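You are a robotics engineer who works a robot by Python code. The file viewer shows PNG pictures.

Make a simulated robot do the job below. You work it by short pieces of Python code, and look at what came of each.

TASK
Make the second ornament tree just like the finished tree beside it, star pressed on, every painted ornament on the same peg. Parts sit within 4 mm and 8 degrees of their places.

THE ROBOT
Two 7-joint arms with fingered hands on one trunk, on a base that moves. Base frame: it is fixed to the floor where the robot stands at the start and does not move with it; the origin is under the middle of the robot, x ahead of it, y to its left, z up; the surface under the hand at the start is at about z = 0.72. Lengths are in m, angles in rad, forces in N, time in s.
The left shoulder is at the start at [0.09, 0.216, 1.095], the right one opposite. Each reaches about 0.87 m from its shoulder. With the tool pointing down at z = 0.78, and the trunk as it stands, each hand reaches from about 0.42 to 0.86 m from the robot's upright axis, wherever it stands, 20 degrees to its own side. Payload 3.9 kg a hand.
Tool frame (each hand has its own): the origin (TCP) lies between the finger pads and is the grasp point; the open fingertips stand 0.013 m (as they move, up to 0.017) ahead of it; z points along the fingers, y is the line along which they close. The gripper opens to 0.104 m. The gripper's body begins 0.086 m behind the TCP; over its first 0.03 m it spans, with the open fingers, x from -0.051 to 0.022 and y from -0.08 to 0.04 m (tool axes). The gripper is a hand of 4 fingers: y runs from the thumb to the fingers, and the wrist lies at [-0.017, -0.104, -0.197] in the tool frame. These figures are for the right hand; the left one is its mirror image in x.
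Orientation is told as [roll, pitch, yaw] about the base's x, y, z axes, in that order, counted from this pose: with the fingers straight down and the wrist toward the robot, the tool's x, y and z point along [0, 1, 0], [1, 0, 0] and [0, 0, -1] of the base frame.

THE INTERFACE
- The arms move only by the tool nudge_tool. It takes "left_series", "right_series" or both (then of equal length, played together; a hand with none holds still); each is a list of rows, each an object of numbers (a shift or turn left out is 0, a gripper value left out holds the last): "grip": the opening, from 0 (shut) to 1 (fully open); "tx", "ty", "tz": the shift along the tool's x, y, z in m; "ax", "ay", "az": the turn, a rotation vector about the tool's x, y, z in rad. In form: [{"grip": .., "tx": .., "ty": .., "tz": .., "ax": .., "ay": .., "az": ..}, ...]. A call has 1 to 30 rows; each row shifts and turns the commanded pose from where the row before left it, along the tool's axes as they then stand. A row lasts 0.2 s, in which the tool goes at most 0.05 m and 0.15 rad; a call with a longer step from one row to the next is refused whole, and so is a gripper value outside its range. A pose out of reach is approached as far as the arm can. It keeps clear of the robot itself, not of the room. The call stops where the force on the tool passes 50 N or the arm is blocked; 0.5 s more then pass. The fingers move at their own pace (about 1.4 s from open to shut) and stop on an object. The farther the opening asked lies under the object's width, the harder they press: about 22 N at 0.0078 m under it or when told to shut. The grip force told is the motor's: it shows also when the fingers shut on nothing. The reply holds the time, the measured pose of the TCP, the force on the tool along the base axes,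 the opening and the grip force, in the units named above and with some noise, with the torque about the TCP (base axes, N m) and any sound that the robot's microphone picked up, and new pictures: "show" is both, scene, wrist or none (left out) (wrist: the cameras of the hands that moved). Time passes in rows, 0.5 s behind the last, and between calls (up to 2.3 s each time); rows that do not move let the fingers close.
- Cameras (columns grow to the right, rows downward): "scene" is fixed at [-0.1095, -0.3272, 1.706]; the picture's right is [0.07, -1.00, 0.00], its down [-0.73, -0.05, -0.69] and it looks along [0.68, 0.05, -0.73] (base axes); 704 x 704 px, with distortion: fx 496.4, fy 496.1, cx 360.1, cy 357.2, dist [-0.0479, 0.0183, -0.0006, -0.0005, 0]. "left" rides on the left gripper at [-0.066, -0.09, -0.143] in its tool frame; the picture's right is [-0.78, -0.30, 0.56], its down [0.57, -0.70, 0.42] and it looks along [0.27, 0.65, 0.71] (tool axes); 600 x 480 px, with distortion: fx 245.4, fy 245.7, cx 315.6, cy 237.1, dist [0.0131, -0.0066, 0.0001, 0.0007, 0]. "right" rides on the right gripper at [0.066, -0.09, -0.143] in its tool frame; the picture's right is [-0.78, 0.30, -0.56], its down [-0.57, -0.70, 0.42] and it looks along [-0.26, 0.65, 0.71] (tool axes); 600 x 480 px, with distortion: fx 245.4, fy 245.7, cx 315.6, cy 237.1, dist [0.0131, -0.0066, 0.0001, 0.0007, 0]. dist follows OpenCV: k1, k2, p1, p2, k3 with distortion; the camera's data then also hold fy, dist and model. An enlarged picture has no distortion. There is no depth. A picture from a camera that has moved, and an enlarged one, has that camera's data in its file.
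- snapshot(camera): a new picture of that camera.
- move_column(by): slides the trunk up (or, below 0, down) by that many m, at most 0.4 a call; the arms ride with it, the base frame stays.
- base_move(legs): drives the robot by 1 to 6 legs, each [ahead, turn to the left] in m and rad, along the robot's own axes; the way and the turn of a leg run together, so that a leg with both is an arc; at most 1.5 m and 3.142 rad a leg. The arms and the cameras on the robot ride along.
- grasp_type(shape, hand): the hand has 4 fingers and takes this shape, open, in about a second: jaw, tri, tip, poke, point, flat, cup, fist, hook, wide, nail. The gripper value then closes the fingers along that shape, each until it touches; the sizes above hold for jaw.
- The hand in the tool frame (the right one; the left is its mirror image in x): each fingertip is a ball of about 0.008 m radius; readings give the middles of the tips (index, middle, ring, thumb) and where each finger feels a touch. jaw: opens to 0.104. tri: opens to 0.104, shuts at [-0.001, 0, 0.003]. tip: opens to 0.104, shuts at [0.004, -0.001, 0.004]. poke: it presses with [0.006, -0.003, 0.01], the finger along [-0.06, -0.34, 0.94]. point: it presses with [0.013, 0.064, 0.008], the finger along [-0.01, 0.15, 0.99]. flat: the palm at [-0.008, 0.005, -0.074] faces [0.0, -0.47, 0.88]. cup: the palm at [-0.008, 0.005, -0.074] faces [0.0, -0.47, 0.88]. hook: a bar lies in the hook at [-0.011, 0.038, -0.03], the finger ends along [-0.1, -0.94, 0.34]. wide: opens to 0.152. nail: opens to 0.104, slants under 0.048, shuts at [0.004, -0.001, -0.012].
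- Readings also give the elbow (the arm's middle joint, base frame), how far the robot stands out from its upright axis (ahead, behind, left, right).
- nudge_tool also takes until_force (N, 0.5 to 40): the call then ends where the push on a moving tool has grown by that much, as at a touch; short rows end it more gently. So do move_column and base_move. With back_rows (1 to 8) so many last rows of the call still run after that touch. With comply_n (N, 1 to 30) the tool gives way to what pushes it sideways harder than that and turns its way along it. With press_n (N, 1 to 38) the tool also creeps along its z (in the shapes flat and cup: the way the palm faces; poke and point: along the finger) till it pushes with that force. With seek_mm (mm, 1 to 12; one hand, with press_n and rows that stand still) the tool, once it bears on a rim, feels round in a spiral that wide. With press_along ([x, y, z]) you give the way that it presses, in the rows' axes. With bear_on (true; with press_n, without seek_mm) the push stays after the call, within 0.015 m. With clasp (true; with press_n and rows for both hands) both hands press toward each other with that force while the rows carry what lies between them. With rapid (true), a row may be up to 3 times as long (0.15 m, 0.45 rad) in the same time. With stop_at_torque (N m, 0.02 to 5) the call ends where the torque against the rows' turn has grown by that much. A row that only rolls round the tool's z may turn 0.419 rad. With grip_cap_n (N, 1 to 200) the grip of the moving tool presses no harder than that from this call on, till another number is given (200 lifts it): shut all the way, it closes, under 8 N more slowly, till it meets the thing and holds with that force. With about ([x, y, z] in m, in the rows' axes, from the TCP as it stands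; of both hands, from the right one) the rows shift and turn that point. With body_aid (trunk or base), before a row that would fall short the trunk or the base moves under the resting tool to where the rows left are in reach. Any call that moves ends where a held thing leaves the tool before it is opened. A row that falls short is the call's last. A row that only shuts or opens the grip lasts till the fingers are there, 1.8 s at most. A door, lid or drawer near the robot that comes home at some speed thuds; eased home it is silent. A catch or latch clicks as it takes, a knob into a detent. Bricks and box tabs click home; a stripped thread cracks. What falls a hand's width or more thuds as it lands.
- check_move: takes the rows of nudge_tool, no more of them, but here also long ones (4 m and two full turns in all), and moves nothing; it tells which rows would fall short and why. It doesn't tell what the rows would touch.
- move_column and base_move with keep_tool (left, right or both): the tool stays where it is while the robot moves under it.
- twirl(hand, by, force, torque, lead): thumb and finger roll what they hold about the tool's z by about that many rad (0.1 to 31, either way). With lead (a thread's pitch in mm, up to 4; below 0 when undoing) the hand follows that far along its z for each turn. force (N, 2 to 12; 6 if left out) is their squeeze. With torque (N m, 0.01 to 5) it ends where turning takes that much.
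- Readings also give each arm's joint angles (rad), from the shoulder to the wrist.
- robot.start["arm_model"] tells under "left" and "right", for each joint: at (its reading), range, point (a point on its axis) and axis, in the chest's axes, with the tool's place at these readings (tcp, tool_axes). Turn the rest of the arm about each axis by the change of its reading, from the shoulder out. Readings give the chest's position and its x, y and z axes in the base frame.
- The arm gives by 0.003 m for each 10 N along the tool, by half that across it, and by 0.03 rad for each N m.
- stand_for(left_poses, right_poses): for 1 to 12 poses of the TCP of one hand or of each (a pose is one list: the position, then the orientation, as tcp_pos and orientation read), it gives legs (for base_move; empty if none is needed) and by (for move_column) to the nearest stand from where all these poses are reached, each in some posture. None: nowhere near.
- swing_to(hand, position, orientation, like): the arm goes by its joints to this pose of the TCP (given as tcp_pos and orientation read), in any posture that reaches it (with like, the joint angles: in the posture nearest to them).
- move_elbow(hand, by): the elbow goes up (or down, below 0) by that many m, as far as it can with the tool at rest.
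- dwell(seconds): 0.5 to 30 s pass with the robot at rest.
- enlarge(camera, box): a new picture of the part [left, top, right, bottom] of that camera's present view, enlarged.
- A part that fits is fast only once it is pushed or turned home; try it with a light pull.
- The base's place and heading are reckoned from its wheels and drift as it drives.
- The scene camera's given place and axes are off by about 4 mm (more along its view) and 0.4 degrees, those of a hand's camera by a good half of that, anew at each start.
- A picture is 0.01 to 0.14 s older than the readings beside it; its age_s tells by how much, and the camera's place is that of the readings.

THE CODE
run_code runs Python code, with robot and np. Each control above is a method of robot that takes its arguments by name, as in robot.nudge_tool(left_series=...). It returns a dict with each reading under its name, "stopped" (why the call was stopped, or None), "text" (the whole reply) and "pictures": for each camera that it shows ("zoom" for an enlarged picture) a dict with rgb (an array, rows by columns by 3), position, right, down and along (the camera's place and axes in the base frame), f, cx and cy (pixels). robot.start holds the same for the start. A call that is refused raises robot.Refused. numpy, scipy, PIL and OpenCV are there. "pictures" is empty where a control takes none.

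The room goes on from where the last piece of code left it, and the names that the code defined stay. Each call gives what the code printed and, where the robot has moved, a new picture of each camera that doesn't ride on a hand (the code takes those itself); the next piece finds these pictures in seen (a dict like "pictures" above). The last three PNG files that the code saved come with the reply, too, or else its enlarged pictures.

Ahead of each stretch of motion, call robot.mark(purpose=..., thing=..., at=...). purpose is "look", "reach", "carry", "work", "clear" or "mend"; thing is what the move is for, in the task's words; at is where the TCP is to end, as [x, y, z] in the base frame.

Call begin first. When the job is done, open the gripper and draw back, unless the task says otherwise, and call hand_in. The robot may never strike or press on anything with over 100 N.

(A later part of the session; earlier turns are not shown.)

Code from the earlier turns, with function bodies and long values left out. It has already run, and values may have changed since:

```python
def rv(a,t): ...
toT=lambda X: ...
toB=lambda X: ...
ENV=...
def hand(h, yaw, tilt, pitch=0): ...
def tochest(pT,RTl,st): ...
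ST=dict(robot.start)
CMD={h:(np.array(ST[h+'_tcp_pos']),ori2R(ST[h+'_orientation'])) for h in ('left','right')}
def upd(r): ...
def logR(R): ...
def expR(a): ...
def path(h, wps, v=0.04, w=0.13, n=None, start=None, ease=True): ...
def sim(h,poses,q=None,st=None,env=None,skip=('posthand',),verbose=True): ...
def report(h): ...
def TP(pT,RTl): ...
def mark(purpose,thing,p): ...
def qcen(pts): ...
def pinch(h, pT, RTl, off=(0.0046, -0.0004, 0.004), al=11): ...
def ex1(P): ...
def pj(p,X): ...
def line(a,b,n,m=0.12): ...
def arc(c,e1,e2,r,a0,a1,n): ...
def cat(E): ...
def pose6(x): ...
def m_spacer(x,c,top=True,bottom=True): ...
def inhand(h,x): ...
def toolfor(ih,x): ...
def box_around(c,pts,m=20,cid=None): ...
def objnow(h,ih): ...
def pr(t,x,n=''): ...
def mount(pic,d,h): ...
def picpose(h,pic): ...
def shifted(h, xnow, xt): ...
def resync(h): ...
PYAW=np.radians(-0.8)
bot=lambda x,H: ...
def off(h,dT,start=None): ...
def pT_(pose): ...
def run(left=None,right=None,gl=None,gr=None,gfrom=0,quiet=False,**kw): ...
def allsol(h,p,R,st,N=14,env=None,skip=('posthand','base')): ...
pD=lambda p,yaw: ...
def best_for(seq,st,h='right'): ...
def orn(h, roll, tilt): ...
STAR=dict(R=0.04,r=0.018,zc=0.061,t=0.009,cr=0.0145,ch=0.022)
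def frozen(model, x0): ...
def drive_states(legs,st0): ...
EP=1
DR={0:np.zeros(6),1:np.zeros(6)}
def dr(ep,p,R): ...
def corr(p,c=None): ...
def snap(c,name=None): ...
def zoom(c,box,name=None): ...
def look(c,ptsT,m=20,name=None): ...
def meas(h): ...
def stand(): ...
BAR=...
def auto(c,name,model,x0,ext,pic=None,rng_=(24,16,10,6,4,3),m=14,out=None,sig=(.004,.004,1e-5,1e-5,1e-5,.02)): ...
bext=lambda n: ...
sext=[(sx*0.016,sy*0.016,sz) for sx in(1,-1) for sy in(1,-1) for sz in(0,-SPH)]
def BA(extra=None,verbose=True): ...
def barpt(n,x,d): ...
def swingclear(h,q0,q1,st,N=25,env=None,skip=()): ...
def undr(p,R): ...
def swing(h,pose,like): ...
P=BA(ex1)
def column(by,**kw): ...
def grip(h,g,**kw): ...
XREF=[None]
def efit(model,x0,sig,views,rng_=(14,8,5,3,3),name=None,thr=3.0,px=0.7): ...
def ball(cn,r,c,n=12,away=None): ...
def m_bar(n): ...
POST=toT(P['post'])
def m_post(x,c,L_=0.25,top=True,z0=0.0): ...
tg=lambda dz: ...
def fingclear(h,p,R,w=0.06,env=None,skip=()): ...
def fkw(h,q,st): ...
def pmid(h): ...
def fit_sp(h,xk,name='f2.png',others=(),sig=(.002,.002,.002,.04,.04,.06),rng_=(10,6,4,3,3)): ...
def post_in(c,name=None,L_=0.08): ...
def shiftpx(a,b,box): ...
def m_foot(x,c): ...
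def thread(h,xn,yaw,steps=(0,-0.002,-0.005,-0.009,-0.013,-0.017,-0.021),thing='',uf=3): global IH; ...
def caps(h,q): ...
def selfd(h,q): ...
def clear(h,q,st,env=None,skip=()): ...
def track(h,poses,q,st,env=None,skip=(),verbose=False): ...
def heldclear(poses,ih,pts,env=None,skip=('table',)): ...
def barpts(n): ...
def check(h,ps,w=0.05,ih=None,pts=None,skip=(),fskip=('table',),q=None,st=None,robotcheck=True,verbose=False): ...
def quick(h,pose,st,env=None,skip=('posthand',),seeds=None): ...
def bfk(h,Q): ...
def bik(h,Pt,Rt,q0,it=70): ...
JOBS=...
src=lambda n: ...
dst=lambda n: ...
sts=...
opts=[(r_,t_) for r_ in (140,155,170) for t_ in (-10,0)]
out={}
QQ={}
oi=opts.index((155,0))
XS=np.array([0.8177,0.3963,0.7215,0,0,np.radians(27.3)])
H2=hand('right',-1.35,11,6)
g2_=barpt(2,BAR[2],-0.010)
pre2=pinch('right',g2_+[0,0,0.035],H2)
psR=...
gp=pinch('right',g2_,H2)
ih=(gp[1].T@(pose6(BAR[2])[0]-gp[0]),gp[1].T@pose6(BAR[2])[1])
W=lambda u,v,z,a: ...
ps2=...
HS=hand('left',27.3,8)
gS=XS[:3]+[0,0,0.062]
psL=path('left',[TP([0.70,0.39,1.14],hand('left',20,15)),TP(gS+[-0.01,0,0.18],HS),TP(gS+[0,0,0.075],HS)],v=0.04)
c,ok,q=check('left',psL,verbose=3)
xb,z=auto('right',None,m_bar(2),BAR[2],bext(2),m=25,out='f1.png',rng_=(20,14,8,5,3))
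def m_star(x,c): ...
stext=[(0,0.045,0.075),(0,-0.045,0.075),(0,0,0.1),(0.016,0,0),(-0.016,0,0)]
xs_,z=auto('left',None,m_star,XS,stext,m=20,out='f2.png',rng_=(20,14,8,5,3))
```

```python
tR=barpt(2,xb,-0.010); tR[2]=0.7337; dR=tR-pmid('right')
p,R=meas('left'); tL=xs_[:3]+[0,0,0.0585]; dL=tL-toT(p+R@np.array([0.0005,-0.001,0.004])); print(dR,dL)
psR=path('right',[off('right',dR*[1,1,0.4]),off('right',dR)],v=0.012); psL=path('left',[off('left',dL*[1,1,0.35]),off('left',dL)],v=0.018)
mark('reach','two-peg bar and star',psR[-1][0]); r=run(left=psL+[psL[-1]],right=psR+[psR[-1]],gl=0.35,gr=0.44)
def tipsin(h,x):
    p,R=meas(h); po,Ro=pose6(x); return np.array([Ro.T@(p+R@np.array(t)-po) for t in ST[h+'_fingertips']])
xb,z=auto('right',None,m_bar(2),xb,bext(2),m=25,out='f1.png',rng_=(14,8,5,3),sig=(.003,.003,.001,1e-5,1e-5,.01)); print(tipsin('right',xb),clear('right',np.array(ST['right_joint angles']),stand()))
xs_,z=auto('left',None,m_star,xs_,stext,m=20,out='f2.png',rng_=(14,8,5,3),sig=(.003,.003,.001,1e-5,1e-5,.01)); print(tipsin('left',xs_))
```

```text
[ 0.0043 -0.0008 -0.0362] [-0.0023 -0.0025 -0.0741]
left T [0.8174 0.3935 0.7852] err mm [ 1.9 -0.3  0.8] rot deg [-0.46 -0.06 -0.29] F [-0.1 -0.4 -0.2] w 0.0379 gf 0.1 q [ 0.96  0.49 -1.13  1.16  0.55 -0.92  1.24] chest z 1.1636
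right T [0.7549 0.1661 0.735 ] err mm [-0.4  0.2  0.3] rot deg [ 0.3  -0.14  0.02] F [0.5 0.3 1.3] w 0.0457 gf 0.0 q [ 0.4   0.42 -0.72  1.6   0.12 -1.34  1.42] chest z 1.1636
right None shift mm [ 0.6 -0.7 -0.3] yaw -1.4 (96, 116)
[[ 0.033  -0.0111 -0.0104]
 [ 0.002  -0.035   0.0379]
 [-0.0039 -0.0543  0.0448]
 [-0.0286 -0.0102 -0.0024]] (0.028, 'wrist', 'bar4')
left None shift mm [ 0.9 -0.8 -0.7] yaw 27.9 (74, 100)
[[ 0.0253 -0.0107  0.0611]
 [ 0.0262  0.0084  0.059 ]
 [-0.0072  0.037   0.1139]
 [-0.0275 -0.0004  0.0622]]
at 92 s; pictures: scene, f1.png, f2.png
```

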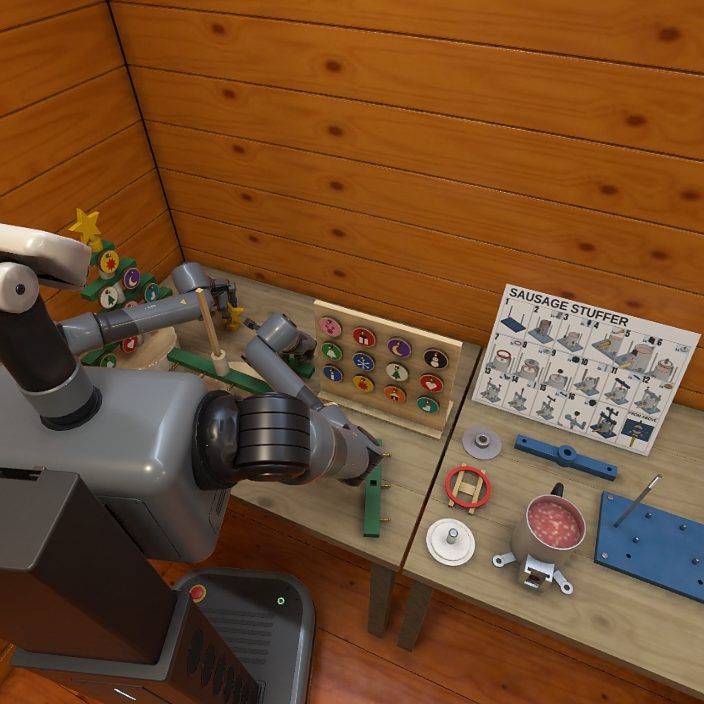

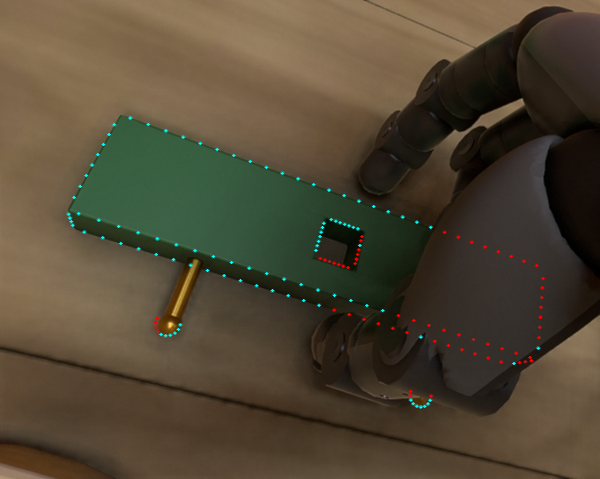

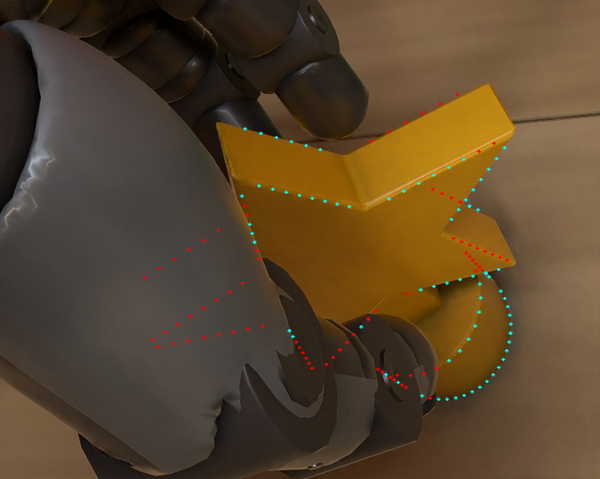

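```python
r=upd(robot.nudge_tool(left_series=[dict(grip=0.0)],right_series=[dict(grip=0.0)],grip_cap_n=16))
for h in CMD: report(h); print(ST[h+'_fingertips'],ST.get(h+'_touch'))
xb2,z=auto('right',None,m_bar(2),xb,bext(2),m=25,out='f1.png',rng_=(14,8,5,3),sig=(.003,.003,.002,.05,.05,.06)); pr('bar',xb2); print(tipsin('right',xb2))
xs2,z=auto('left',None,m_star,xs_,stext,m=20,out='f2.png',rng_=(14,8,5,3),sig=(.003,.003,.002,.05,.05,.06)); pr('star',xs2); print(tipsin('left',xs2))
IHR=inhand('right',xb2); IHS=inhand('left',xs2)
W=lambda u,v,z,a:toolfor(IHR,[u,v,z,0,0,np.radians(a)])
psR=path('right',[off('right',[0,0,0.06]),W(0.715,0.177,0.90,10),W(0.645,0.145,0.93,35),W(0.615,0.125,0.93,40)],v=0.03)
check('right',psR,w=0.032,ih=IHR,pts=barpts(2))
back=0.12; st=stand(); dv=-back*np.array([np.cos(st[2]),np.sin(st[2]),0]); PARKL=np.array([0.575,0.36,1.28])
psL=path('left',[off('left',[0,0,0.10]),TP([0.76,0.40,1.10],hand('left',20,12)),TP(PARKL-dv,hand('left',12,18))],v=0.04)
starpts=[(0,0,0),(0.016,0,0),(-0.016,0,0),(0,0.016,0),(0,-0.016,0),(0,0.04,0.072),(0,-0.04,0.072),(0,0.025,0.025),(0,-0.025,0.025)]
check('left',psL,w=0.012,ih=IHS,pts=starpts,skip=('star',),fskip=('table','star'));
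```

```text
left T [0.8176 0.3941 0.7855] err mm [2.1 0.2 1.1] rot deg [-0.44 -0.05 -0.26] F [-0.7 -0.5 -0.2] w 0.0095 gf 16.0 q [ 0.96  0.49 -1.13  1.16  0.55 -0.92  1.24] chest z 1.1636
[[-0.0076, 0.0098, 0.0027], [0.0113, 0.007, 0.0048], [0.0306, -0.0067, -0.0547], [0.0001, -0.0158, 0.0015]] [[-0.009, 0.0032, 0.0031], [0.0103, 0.0005, 0.0037], None, [0.0008, -0.0098, 0.0023]]
right T [0.755  0.1657 0.734 ] err mm [-0.3 -0.2 -0.7] rot deg [ 0.24 -0.1  -0.01] F [-0.1 -0.  -0.4] w 0.0283 gf 15.9 q [ 0.4   0.42 -0.72  1.6   0.12 -1.34  1.42] chest z 1.1636
[[0.0083, 0.0192, 0.0038], [-0.0104, -0.003, -0.0521], [-0.0307, -0.0065, -0.0598], [-0.0028, -0.023, 0.0021]] [[0.0069, 0.0143, 0.0038], None, None, [-0.0002, -0.017, 0.0019]]
right None shift mm [-0.3 -0.8  2.4] yaw 0.7 (63, 86)
bar [0.7523 0.1811 0.7415] [-3.28 -0.3   0.66] [] 
[[ 0.0226 -0.0099 -0.0132]
 [ 0.0025 -0.0374  0.0398]
 [-0.0046 -0.058   0.0431]
 [-0.0206 -0.0127 -0.0076]]
left None shift mm [-3.8 -2.2  1.5] yaw 36.8 (83, 104)
star [0.8139 0.3923 0.7224] [-0.62  0.37 36.81] [] 
[[ 0.0115 -0.0106  0.0617]
 [ 0.0119  0.008   0.0569]
 [ 0.0027  0.0375  0.1131]
 [-0.0124  0.0014  0.0616]]
right 12 rows arm (0.016, 'flange', 'board', 7) margin 0.11 ik True end [ 0.22  0.67 -0.38  2.4   0.66 -1.65  0.83] | fingers (0.021, 'ring', 'board', 11) | held (0.023, 'sp2', 9) | every row is in reach
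left 15 rows arm (0.056, 'fore0', 'm3', 1) margin 0.35 ik True end [ 1.4   0.97 -0.5   1.68  1.39 -1.66  0.91] | fingers (0.076, 'ring', 'm1', 0) | held (0.095, 'm4', 10) | every row is in reach
at 94 s; pictures: scene, f1.png, f2.png
```

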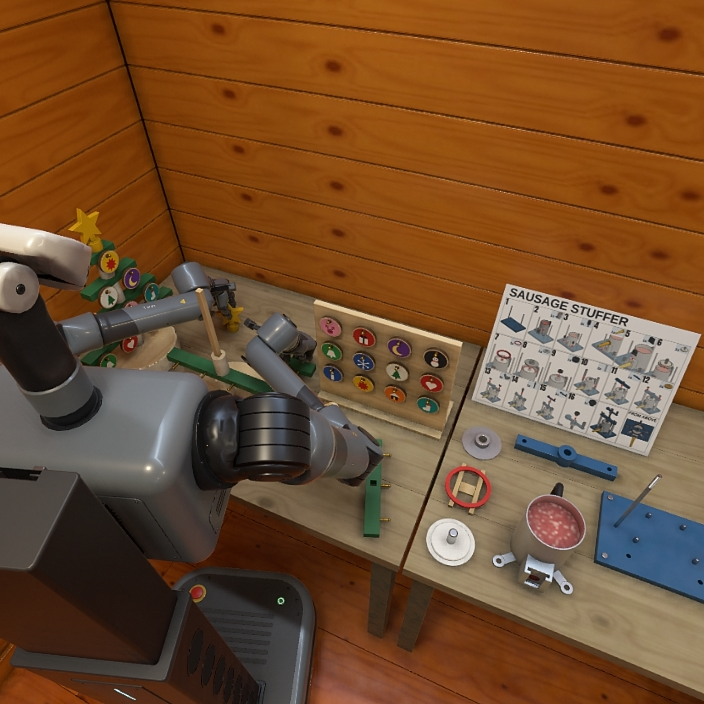

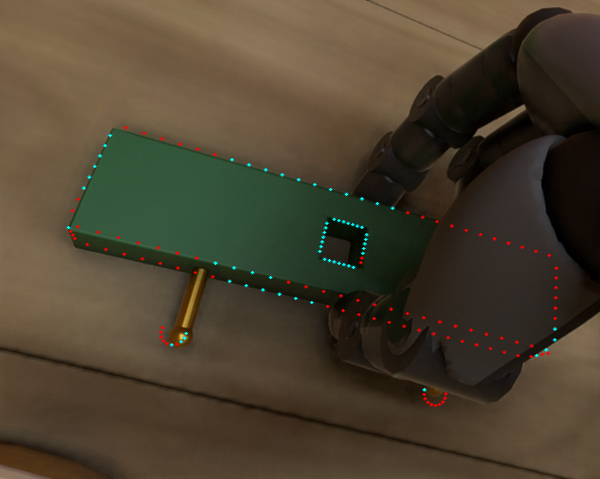

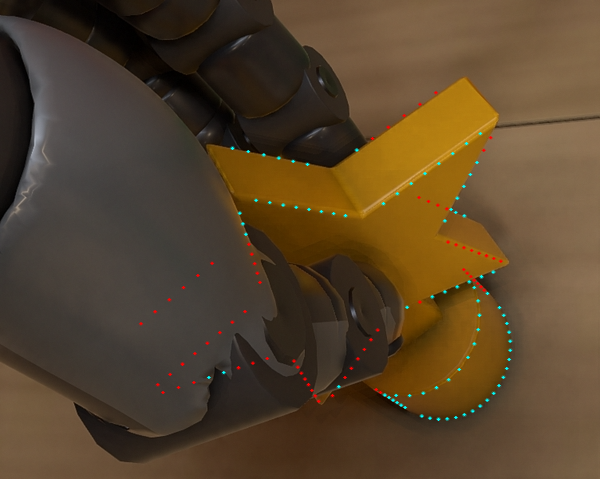

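```python
xb2,z=auto('right',None,m_bar(2),[*xb[:3],0,0,np.radians(3)],bext(2),m=25,out='f1.png',rng_=(14,8,5,3),sig=(.003,.003,.001,.02,.02,.06)); pr('bar',xb2); IHR=inhand('right',xb2)
psR=path('right',[off('right',[0,0,0.06]),W(0.715,0.18,0.90,10),W(0.645,0.152,0.935,32),W(0.615,0.13,0.935,40)],v=0.03)
c,ok,q=check('right',psR,w=0.032,ih=IHR,pts=barpts(2))
if ok and c>0.015:
    mark('carry','two-peg bar and star',psR[-1][0]); r=run(left=psL,right=psR)
    for h in CMD: print(clear(h,np.array(ST[h+'_joint angles']),stand()),ST[h+'_fingertips'],ST.get(h+'_touch'))
    xk=objnow('right',IHR); xb3,z=auto('right',None,m_bar(2),xk,bext(2),m=25,out='f1.png',rng_=(24,14,8,5,3),sig=(.003,.003,.002,.08,.05,.06)); pr('kin',xk); pr('bar',xb3)
    L5=snap('left','L5.png')
```

```text
right None shift mm [ 1.1 -1.6 -0.1] yaw 3.3 (91, 109)
bar [0.7536 0.1803 0.7391] [0.68 0.59 3.27] [] 
right 12 rows arm (0.027, 'palm', 'board', 9) margin 0.09 ik True end [ 0.26  0.65 -0.45  2.43  0.55 -1.71  0.88] | fingers (0.027, 'ring', 'board', 11) | held (0.021, 'sp2', 8) | every row is in reach
left T [0.6891 0.4014 1.2797] err mm [ 0.7  1.9 -0.3] rot deg [-0.04  0.3   0.04] F [ 0.6  0.  -0.7] w 0.0072 gf 15.8 q [ 1.4   0.95 -0.48  1.67  1.37 -1.68  0.91] chest z 1.1648
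right T [0.6218 0.12   0.9294] err mm [-3.1  0.9 -0.7] rot deg [0.06 0.26 0.02] F [-0.4 -0.6 -0.5] w 0.0278 gf 15.4 q [ 0.26  0.66 -0.44  2.43  0.56 -1.71  0.88] chest z 1.1648
(0.127, 'elbow', 'walll') [[-0.0079, 0.0093, 0.0039], [0.0113, 0.007, 0.0048], [0.0304, -0.006, -0.0625], [-0.0002, -0.0142, 0.0023]] [[-0.0077, 0.0055, 0.004], [0.0107, 0.0021, 0.0038], None, [0.0022, -0.0081, 0.0019]]
(0.028, 'palm', 'board') [[0.0083, 0.0192, 0.0038], [-0.0115, -0.0024, -0.0561], [-0.0304, -0.0037, -0.0647], [0.0011, -0.0232, 0.0037]] [[0.0081, 0.0145, 0.0035], None, None, [0.0013, -0.0172, 0.0021]]
right None shift mm [ 0.1  1.4 -0.4] yaw 36.4 (97, 113)
kin [0.6119 0.1309 0.9344] [ 0.06  0.26 40.02] [] 
bar [0.612  0.1322 0.934 ] [-1.07  0.03 36.43] []
at 97 s; pictures: scene, f1.png, L5.png
```

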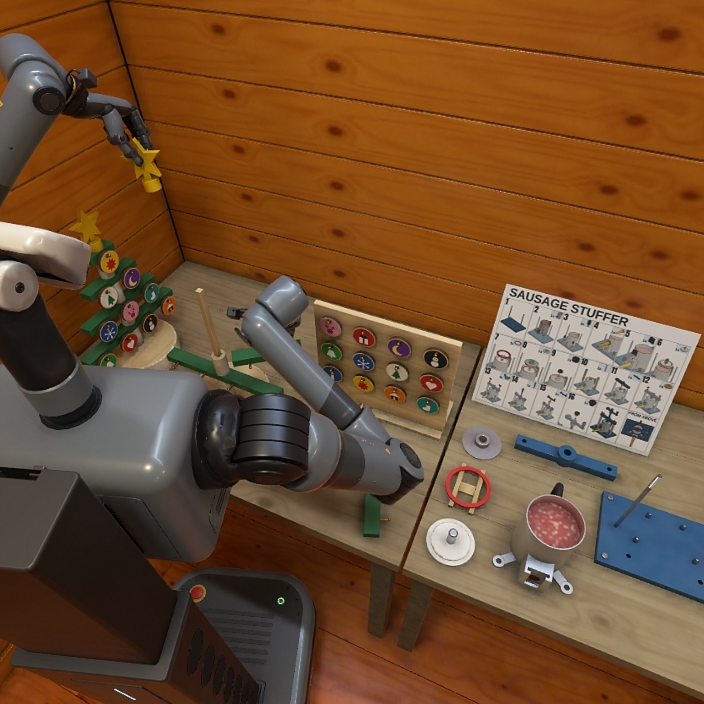

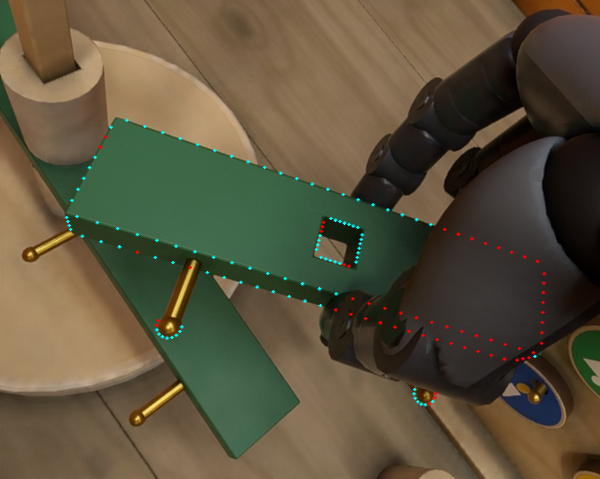

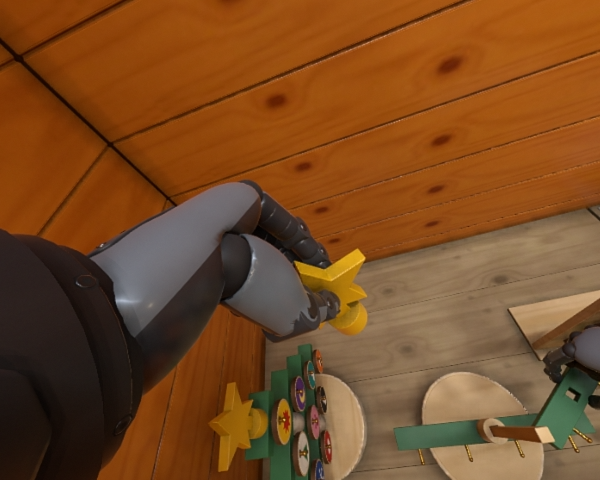

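```python
IHR=inhand('right',xb3); legs=[[-0.125,0.0]]; sts=drive_states(legs,stand())
res={h:min((clear(h,np.array(ST[h+'_joint angles']),s) for s in sts),key=lambda c:c[0]) for h in CMD}; print(res,sts[-1])
print('spA by right',quick('right',pinch('right',[0.429,0.422,0.758],hand('right',10,20)),sts[-1]))
if min(c[0] for c in res.values())>0.02:
    yaw0=stand()[2]-DR[EP][2]
    mark('carry','two-peg bar',meas('right')[0]+toB([sts[-1][0]-stand()[0],sts[-1][1]-stand()[1],0]))
    r=upd(robot.base_move(legs=legs)); print(r['stopped'],ST['robot x, y, heading'],ST['chest position'])
    DR[2]=DR[1].copy(); EP=2
    dy=stand()[2]-DR[EP][2]-yaw0
    for h in CMD: CMD[h]=(meas(h)[0],rv([0,0,1],dy)@CMD[h][1]); report(h)
    L6=snap('left','L6.png'); R6=snap('right','R6.png')
```

```text
{'left': (0.132, 'elbow', 'walll'), 'right': (0.033, 'palm', 'discs')} (np.float64(0.03482353330280211), np.float64(0.043001976445803086), np.float64(0.3349045023929042), np.float64(1.1648085861309336))
spA by right      --      
None [0.0457, 0.0301, -0.011] [0.0488, 0.0302, 1.1659]
left T [0.5702 0.3609 1.2808] err mm [0. 0. 0.] rot deg [ 0.02  0.06 -0.03] F [-0.2  0.7 -0.4] w 0.0072 gf 16.2 q [ 1.4   0.95 -0.48  1.67  1.36 -1.67  0.91] chest z 1.1659
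right T [0.5053 0.0784 0.9293] err mm [0. 0. 0.] rot deg [ 0.24 -0.11  0.03] F [ 0.1  0.5 -0.4] w 0.0282 gf 16.5 q [ 0.25  0.66 -0.44  2.43  0.55 -1.7   0.88] chest z 1.1659
at 99 s; pictures: scene, L6.png, R6.png
```

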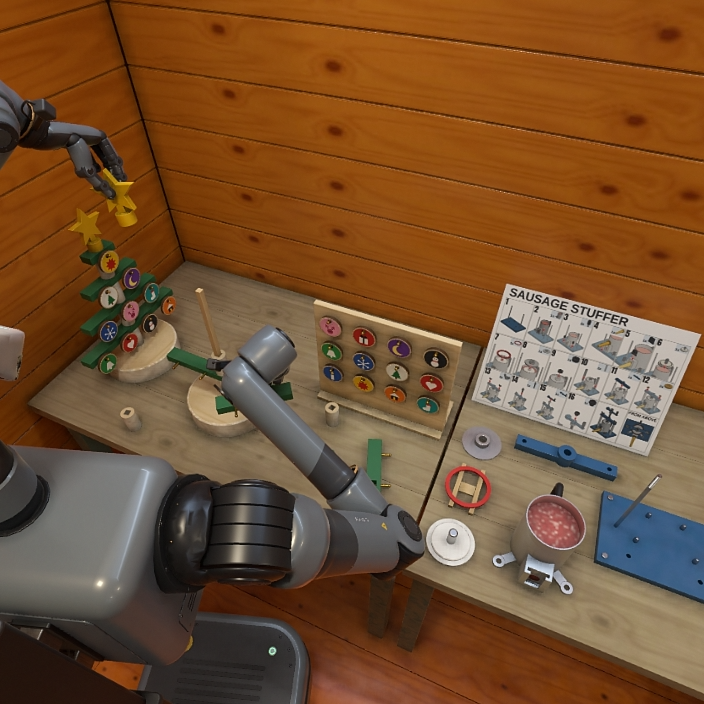

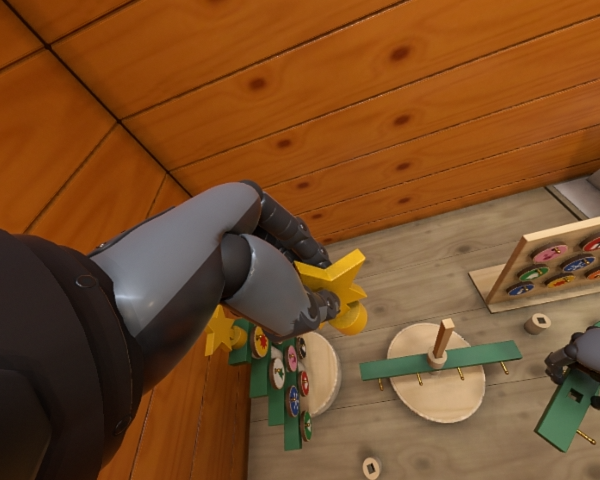

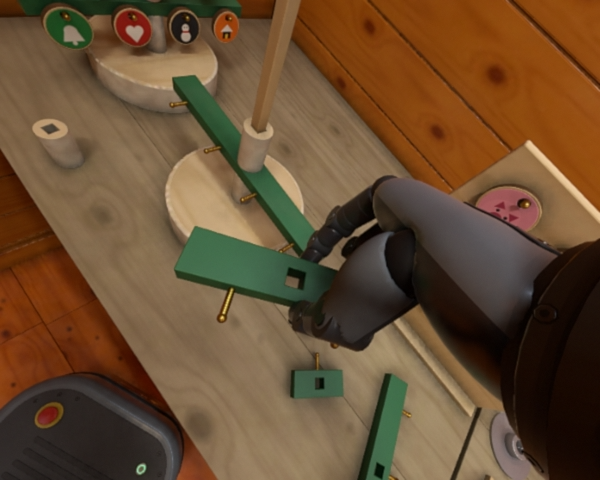

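```python
SP={k:[*toT(P[n]),0,0,np.radians(a)] for k,n,a in (('A','spA',13.1),('C','spC',-10.7))}
for n,a in ((3,110.8),(1,227.9)): BAR[n]=[*toT(P['b%dh'%n]),0,0,np.radians(a)]
for k in 'AC': auto('left','sp'+k,m_spacer,SP[k],sext,m=30,out='f_%s.png'%k)
auto('right','spA',m_spacer,SP['A'],sext,m=30)
for n in (1,3): auto('right','b%dh'%n,m_bar(n),BAR[n],bext(n),out='f_%d.png'%n)
auto('left','post',lambda x,c:m_post(x,c,0.08),[*POST,0,0,PYAW],[(0,0,0),(0,0,-0.08)],m=14,out='f_post.png',rng_=(40,24,14,8,5,3),sig=(.004,.004,1e-5,1e-5,1e-5,.003))
import inspect
src_=BA.__code__
def BA2(extra=ex1,verbose=True):
    global _SV
    return BA(extra,verbose)
P=BA(ex1); POST=toT(P['post']); PU,PV=POST[:2]; print(POST,stand())
```

```text
left spA shift mm [-1.7 -0.1 -0. ] yaw 13.1 (122, 143)
left spC shift mm [-1.8 -0.7  0. ] yaw -11.0 (132, 142)
right spA shift mm [0.5 0.1 0. ] yaw 13.1 (131, 138)
right b1h shift mm [ 0.2 -0.4 -0. ] yaw 227.6 (69, 97)
right b3h shift mm [-0.2  0.1 -0. ] yaw 110.4 (115, 119)
left post shift mm [-1.4  0.1 -0. ] yaw -0.7 (53, 55)
rms 0.55 {'S': array([ 0.0024,  0.0032, -0.0048,  0.0017,  0.0023,  0.0055]), 'L': array([ 0.0025, -0.0037,  0.0022, -0.0008, -0.0015, -0.0058]), 'R': array([-0.0037, -0.0014, -0.0012,  0.0007, -0.0009, -0.0036])} drift [ 0.      0.      0.0046  0.0006  0.002  -0.    ]
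 big [('t_b4nl', 'S', [-3.3, 0.0]), ('t_b3nl', 'S', [-3.0, 0.0])]
[0.5828 0.2442 1.0852] (np.float64(0.03645399967678407), np.float64(0.04451812738621759), np.float64(0.33487734116094486), np.float64(1.1659008886951283))
at 99 s; pictures: f_1.png, f_3.png, f_post.png
```

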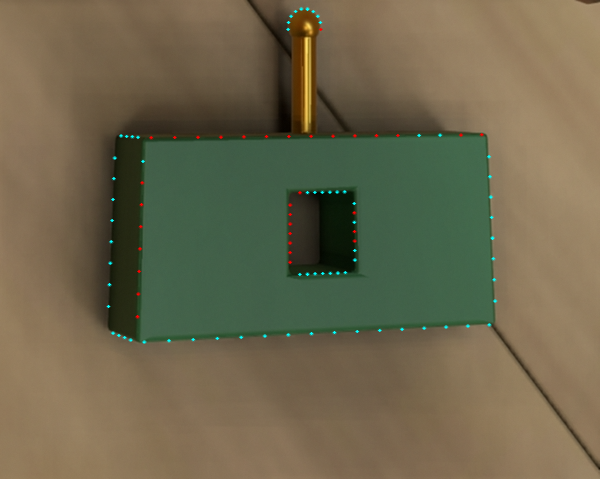

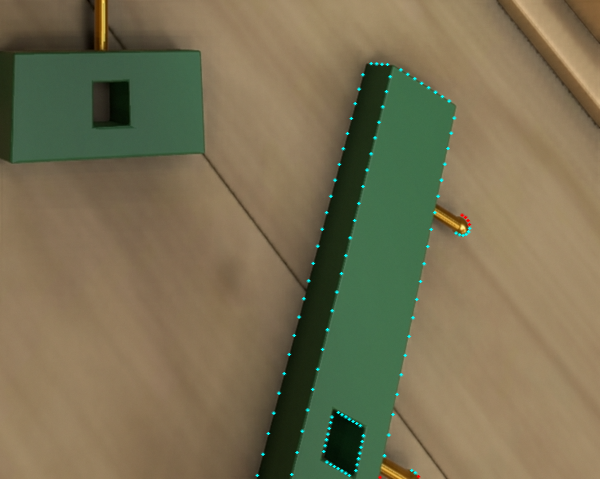

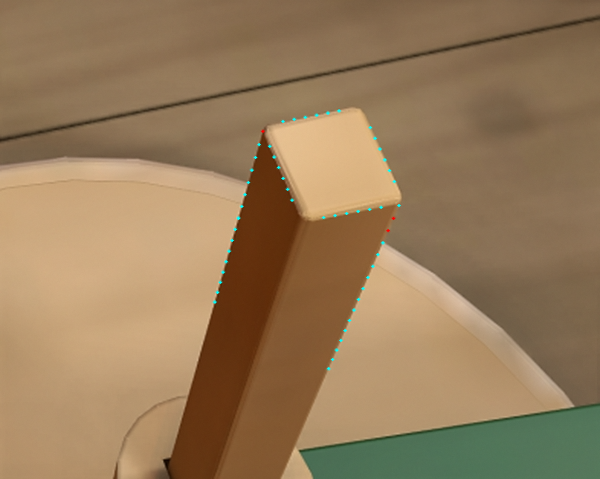

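```python
import inspect
report('right'); report('left')
print(ENV.keys())
print(IHR, IHS)
snap('scene','s.png'); snap('right','r.png'); snap('left','l.png')
```

```text
right T [0.506  0.0786 0.9293] err mm [-0.  0.  0.] rot deg [ 0.24 -0.11  0.03] F [ 0.1  0.5 -0.4] w 0.0282 gf 16.5 q [ 0.25  0.66 -0.44  2.43  0.55 -1.7   0.88] chest z 1.1659
left T [0.5706 0.3612 1.2808] err mm [0. 0. 0.] rot deg [ 0.02  0.06 -0.03] F [-0.2  0.7 -0.4] w 0.0072 gf 16.2 q [ 1.4   0.95 -0.48  1.67  1.36 -1.67  0.91] chest z 1.1659
dict_keys(['table', 'wallb', 'walll', 'board', 'post', 'base', 'm1', 'm2', 'm3', 'm4', 'star', 'sheet', 'sp1', 'discs', 'bar4', 'sp2', 'base2', 'base3'])
(array([ 0.0157, -0.0042, -0.0015]), array([[ 0.2038,  0.9619,  0.1822],
       [ 0.9756, -0.1841, -0.1193],
       [-0.0812,  0.2021, -0.976 ]])) (array([ 0.0094, -0.0039,  0.0625]), array([[ 0.1692,  0.9756, -0.1397],
       [ 0.9855, -0.1698,  0.0081],
       [-0.0159, -0.139 , -0.9902]]))
at 99 s; pictures: s.png, r.png, l.png
```

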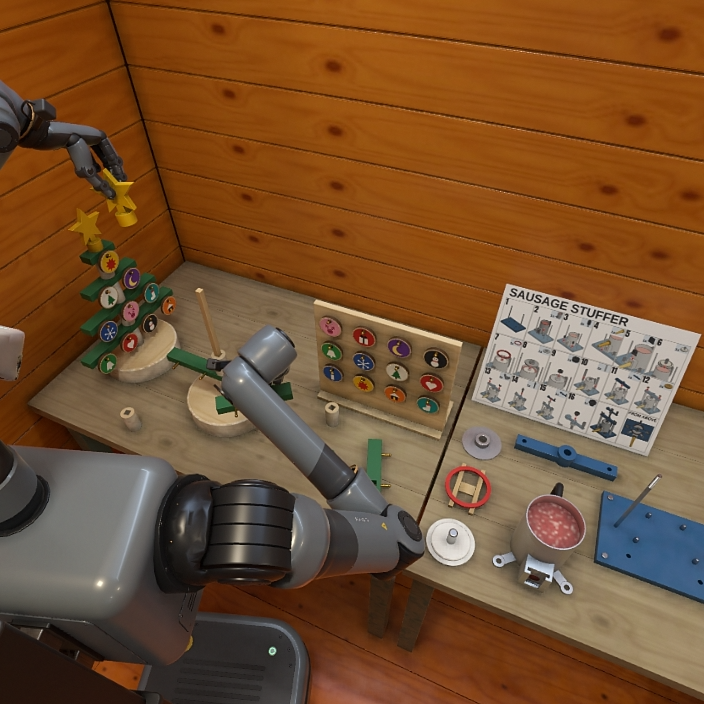

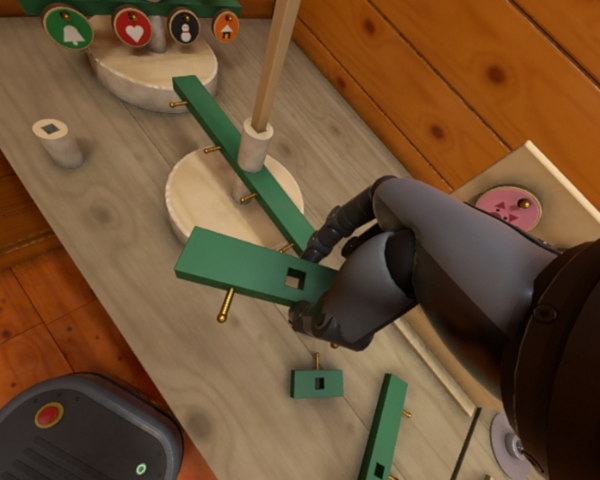

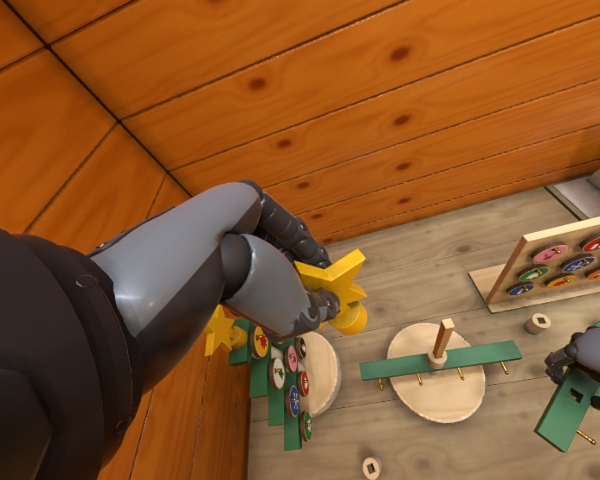

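```python
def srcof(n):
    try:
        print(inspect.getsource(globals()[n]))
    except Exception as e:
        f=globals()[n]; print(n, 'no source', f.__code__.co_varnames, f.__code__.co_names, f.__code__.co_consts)
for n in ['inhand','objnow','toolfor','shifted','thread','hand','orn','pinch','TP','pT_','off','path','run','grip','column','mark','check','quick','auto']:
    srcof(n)
print(ENV); print(BAR); print(SP); print(JOBS)
```

```text
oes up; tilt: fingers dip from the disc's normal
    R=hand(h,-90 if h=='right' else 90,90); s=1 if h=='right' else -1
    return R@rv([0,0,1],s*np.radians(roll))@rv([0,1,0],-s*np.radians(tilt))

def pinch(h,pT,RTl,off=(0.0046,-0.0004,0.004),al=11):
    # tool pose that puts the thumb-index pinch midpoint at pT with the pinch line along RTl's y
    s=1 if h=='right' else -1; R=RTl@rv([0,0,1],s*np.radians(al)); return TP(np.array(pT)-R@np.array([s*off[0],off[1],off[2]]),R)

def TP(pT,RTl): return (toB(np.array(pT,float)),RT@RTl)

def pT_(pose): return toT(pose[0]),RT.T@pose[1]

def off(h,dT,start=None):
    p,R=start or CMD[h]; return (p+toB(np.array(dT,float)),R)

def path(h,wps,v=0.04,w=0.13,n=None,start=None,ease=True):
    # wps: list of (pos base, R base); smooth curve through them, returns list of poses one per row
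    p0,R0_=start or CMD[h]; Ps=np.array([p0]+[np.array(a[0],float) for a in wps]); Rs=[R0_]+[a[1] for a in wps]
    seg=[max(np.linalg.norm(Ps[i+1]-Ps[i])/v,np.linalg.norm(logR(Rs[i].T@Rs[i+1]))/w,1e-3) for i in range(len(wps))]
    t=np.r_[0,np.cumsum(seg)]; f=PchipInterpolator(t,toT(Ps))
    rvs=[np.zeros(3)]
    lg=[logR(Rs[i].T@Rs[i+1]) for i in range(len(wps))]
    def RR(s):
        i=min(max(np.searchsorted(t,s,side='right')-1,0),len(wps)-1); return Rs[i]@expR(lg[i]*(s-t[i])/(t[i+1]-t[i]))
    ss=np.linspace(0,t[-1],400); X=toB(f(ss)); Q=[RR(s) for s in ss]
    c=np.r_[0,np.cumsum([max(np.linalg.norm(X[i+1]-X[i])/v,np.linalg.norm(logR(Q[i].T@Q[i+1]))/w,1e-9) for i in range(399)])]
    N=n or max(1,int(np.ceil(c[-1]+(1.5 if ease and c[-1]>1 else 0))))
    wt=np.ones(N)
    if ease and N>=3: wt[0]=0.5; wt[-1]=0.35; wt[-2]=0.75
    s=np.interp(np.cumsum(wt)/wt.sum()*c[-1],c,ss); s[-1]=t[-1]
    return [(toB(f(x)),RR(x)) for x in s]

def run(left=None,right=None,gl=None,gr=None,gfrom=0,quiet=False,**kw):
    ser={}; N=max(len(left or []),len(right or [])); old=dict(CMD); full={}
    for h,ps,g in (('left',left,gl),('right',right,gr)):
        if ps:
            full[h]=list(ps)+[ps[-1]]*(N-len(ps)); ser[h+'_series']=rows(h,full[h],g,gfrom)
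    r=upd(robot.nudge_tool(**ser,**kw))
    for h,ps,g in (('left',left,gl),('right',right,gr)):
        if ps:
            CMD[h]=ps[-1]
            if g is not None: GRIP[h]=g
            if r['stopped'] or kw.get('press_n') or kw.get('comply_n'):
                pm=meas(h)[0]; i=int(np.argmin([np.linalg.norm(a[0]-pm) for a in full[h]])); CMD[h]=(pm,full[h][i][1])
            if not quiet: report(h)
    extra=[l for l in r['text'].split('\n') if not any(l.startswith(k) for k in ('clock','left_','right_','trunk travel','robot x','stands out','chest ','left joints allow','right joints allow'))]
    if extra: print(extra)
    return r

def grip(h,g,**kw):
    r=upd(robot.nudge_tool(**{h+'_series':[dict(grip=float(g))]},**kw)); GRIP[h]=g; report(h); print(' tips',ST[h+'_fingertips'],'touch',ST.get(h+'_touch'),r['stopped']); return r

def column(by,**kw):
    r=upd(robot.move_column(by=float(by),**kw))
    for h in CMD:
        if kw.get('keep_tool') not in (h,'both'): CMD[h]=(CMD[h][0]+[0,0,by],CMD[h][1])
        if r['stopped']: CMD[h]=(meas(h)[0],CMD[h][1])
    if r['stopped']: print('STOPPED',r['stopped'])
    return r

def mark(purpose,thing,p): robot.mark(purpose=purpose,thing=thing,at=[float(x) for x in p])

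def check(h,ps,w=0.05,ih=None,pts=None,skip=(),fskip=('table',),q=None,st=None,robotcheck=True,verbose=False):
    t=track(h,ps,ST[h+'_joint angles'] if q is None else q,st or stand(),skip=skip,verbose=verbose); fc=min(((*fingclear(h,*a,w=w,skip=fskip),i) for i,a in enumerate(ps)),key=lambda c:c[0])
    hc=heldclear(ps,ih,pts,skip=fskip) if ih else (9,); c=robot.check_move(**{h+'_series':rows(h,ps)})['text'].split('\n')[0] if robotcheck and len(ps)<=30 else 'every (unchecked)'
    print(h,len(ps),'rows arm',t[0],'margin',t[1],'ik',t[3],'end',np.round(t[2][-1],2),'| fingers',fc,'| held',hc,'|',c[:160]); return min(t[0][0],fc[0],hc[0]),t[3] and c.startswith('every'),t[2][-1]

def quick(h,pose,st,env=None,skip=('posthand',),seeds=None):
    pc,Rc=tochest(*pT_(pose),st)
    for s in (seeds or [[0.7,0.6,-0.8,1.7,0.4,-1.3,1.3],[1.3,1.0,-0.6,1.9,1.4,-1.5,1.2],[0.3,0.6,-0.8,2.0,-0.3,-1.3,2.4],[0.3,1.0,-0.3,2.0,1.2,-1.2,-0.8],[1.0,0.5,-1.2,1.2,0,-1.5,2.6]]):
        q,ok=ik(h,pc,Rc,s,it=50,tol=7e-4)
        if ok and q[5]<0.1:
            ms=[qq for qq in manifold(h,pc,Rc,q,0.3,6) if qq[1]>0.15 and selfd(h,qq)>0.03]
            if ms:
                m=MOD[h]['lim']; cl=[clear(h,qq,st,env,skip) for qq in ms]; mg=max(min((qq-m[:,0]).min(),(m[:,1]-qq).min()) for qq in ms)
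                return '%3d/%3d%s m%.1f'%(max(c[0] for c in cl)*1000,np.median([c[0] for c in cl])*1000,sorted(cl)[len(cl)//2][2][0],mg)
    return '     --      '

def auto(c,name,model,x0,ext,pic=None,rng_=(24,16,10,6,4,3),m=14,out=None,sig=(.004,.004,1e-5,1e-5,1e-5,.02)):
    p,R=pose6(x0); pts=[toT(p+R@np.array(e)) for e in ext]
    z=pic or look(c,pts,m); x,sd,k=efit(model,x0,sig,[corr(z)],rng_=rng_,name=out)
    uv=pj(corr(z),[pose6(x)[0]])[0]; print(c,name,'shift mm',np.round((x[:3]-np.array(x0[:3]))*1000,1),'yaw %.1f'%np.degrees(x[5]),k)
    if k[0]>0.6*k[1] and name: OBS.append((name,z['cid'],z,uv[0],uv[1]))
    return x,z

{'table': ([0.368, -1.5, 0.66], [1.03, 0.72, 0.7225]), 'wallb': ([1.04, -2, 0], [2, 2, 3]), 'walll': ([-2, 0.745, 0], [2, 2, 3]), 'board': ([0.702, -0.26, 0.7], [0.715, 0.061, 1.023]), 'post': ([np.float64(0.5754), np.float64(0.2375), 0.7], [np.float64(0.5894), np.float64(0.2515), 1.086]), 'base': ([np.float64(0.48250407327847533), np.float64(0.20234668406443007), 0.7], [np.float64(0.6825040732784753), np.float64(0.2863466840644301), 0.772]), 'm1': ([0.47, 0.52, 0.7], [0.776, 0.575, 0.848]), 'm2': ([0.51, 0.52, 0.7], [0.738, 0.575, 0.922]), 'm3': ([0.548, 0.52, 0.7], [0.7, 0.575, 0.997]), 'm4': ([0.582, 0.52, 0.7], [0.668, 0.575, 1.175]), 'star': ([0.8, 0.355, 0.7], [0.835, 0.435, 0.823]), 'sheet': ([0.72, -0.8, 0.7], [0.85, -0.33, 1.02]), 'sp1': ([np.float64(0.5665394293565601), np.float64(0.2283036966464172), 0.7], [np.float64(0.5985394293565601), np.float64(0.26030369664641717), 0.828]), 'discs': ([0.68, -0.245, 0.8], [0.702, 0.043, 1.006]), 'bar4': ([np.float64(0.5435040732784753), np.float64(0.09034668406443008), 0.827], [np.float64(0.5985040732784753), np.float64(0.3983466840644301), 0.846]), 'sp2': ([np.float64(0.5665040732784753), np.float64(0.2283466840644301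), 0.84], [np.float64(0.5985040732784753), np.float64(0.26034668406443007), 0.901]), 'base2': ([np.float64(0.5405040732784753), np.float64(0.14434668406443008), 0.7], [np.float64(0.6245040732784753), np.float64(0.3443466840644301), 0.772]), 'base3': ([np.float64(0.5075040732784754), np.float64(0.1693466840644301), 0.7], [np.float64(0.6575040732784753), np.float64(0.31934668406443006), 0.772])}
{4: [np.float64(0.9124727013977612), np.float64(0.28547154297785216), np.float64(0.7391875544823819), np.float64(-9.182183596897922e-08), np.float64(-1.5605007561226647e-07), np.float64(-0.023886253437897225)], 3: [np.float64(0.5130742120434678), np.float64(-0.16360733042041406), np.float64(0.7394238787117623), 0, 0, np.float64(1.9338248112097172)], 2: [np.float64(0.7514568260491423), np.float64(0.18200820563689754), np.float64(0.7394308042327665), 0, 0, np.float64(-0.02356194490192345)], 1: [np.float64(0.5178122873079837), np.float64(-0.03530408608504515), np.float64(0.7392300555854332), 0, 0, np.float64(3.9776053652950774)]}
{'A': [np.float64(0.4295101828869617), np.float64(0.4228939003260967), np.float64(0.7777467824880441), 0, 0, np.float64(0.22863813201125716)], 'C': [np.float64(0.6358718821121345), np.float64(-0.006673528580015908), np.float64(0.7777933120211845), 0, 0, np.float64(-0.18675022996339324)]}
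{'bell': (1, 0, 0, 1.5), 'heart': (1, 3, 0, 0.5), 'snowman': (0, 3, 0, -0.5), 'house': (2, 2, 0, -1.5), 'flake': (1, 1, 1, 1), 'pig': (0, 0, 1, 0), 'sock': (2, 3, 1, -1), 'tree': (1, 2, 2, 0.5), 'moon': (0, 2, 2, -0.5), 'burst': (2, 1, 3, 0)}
at 99 s; pictures: none, as the robot has not moved
```

```python
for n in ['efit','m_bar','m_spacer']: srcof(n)
ENV.pop('star',None)
xk=objnow('right',IHR); pr('kin',xk)
zr=look('right',[barpt(2,xk,0.08),barpt(2,xk,-0.05),xk[:3]-[0,0,0.03]],25)
zl=look('left',[barpt(2,xk,0.08),barpt(2,xk,-0.08),xk[:3]-[0,0,0.03]],15)
x,sd,k=efit(m_bar(2),xk,(.002,.002,.002,.04,.04,.05),[corr(zr),corr(zl)],rng_=(12,8,5,3,3),name='f1.png'); pr('fit',x,k)
```

```text
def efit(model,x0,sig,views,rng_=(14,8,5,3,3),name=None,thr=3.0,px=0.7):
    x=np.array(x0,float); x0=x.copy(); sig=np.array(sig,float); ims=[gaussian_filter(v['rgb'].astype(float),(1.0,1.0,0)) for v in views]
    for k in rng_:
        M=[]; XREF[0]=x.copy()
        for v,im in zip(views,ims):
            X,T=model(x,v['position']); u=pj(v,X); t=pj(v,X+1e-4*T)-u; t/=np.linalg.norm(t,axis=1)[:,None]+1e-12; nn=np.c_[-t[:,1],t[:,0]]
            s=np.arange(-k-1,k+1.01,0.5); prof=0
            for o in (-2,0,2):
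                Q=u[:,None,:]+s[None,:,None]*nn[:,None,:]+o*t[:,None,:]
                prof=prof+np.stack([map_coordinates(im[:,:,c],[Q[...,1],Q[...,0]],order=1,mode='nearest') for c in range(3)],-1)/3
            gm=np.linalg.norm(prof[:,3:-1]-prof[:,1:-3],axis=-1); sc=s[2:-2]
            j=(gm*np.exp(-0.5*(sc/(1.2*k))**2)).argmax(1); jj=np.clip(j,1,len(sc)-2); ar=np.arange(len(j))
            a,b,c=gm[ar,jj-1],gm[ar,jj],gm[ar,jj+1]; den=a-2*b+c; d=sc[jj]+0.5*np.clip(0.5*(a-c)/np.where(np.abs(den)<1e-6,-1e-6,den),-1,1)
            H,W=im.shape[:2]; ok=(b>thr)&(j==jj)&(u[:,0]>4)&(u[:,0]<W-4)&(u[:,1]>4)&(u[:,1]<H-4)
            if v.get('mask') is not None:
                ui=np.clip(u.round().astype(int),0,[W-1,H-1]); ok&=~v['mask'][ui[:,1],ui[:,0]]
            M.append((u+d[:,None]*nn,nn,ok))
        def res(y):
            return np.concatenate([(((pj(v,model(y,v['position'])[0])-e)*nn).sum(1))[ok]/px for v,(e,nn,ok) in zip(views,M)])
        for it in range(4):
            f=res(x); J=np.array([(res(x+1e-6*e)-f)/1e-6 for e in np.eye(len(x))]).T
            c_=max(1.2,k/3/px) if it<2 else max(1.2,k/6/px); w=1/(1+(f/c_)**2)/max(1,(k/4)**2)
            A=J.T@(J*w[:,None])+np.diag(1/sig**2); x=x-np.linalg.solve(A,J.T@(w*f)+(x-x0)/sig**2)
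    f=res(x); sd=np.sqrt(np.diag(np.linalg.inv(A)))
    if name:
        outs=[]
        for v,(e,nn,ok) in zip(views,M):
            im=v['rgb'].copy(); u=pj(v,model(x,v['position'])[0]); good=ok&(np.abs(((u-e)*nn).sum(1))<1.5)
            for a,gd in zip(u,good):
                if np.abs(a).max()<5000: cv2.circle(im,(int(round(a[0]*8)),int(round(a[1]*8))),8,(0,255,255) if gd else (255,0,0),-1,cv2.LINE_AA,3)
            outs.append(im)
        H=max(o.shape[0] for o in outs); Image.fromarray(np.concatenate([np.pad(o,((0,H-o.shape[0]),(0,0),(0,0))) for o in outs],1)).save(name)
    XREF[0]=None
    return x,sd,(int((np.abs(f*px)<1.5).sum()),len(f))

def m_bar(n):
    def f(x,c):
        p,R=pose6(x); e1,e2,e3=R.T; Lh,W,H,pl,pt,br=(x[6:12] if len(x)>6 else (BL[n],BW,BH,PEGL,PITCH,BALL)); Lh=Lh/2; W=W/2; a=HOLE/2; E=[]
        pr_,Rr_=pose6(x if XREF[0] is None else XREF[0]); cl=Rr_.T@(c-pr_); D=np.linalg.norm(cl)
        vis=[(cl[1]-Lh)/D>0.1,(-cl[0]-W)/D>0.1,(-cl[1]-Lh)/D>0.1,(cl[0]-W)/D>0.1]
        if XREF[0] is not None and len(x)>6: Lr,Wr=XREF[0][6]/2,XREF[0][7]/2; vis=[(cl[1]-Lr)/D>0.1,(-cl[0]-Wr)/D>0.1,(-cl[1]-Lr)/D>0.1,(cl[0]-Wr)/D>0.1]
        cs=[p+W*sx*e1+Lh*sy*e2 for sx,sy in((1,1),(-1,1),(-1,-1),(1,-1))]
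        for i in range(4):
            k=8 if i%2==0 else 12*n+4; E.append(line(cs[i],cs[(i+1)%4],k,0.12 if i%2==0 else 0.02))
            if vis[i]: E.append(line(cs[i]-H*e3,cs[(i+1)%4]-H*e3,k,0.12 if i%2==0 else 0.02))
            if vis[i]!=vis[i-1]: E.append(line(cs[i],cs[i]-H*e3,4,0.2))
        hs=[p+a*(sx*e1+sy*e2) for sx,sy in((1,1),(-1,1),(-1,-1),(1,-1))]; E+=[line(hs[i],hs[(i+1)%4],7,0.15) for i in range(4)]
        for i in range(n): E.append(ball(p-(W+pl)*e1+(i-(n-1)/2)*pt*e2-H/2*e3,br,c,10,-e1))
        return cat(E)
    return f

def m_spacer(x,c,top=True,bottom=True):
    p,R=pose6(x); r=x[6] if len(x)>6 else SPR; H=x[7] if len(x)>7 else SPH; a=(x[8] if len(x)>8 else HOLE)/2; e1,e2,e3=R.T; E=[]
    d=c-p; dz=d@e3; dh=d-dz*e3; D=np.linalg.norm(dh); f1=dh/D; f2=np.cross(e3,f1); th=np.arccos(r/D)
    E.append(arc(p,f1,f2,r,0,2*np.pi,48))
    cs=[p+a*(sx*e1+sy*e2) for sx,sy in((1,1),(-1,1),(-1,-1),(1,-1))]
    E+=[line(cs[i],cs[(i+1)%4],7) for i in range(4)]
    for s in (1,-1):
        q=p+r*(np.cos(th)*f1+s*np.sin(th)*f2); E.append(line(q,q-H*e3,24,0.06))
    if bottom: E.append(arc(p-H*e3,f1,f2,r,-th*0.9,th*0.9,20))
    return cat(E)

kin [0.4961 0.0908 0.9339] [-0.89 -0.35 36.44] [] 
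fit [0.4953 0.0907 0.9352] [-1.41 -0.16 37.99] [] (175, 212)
at 99 s; pictures: f1.png
```

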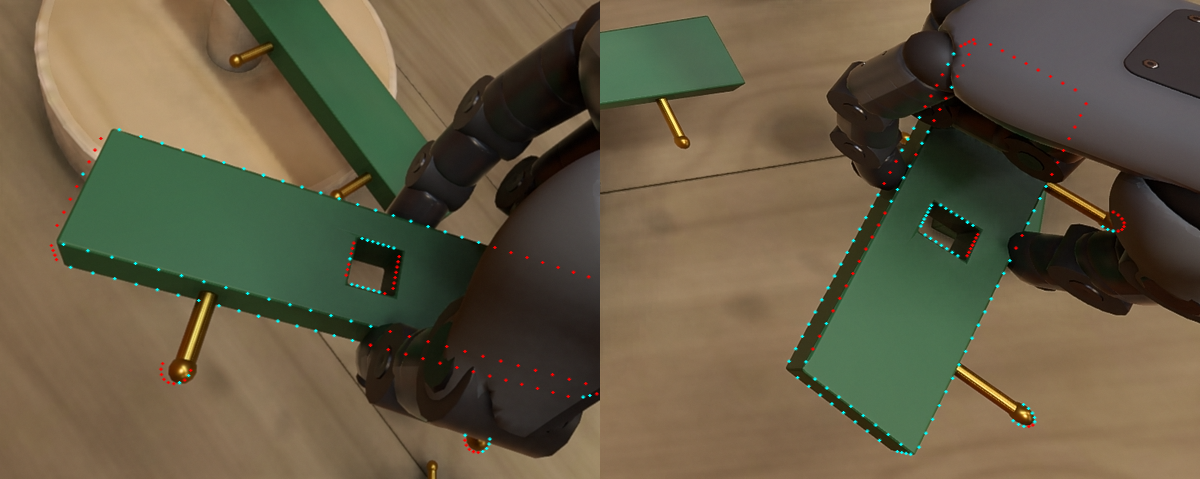

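```python
IHR=inhand('right',x)
xt=np.array([0.455,0.105,0.739,0,0,np.radians(36)])
p1=shifted('right',x,xt+[0.012,-0.004,0.09,0,0,0]); p2=shifted('right',x,xt+[0,0,0.008,0,0,0])
ps=path('right',[p1,p2],v=0.035)
ENV['b1']=([0.48,-0.075,0.7],[0.556,0.003,0.74]); ENV['spC']=([0.62,-0.023,0.7],[0.652,0.009,0.778]); ENV['spA']=([0.413,0.406,0.7],[0.446,0.439,0.778])
print(check('right',ps,w=0.05,ih=IHR,pts=barpts(2)))
print(tipsin('right',x))
```

```text
right 8 rows arm (0.014, 'palm', 'bar4', 5) margin 0.08 ik True end [-0.05  0.63 -0.75  2.17  0.12 -1.18  0.94] | fingers (0.012, 'ring', 'bar4', 2) | held (0.021, 'b1', 6) | every row is in reach
(0.012, True, array([-0.0537,  0.6327, -0.7526,  2.1709,  0.1161, -1.1848,  0.9357]))
[[ 0.0214 -0.0113 -0.0105]
 [-0.0001 -0.0382  0.0467]
 [-0.0051 -0.0578  0.0516]
 [-0.0219 -0.0099 -0.0051]]
at 99 s; pictures: scene
```

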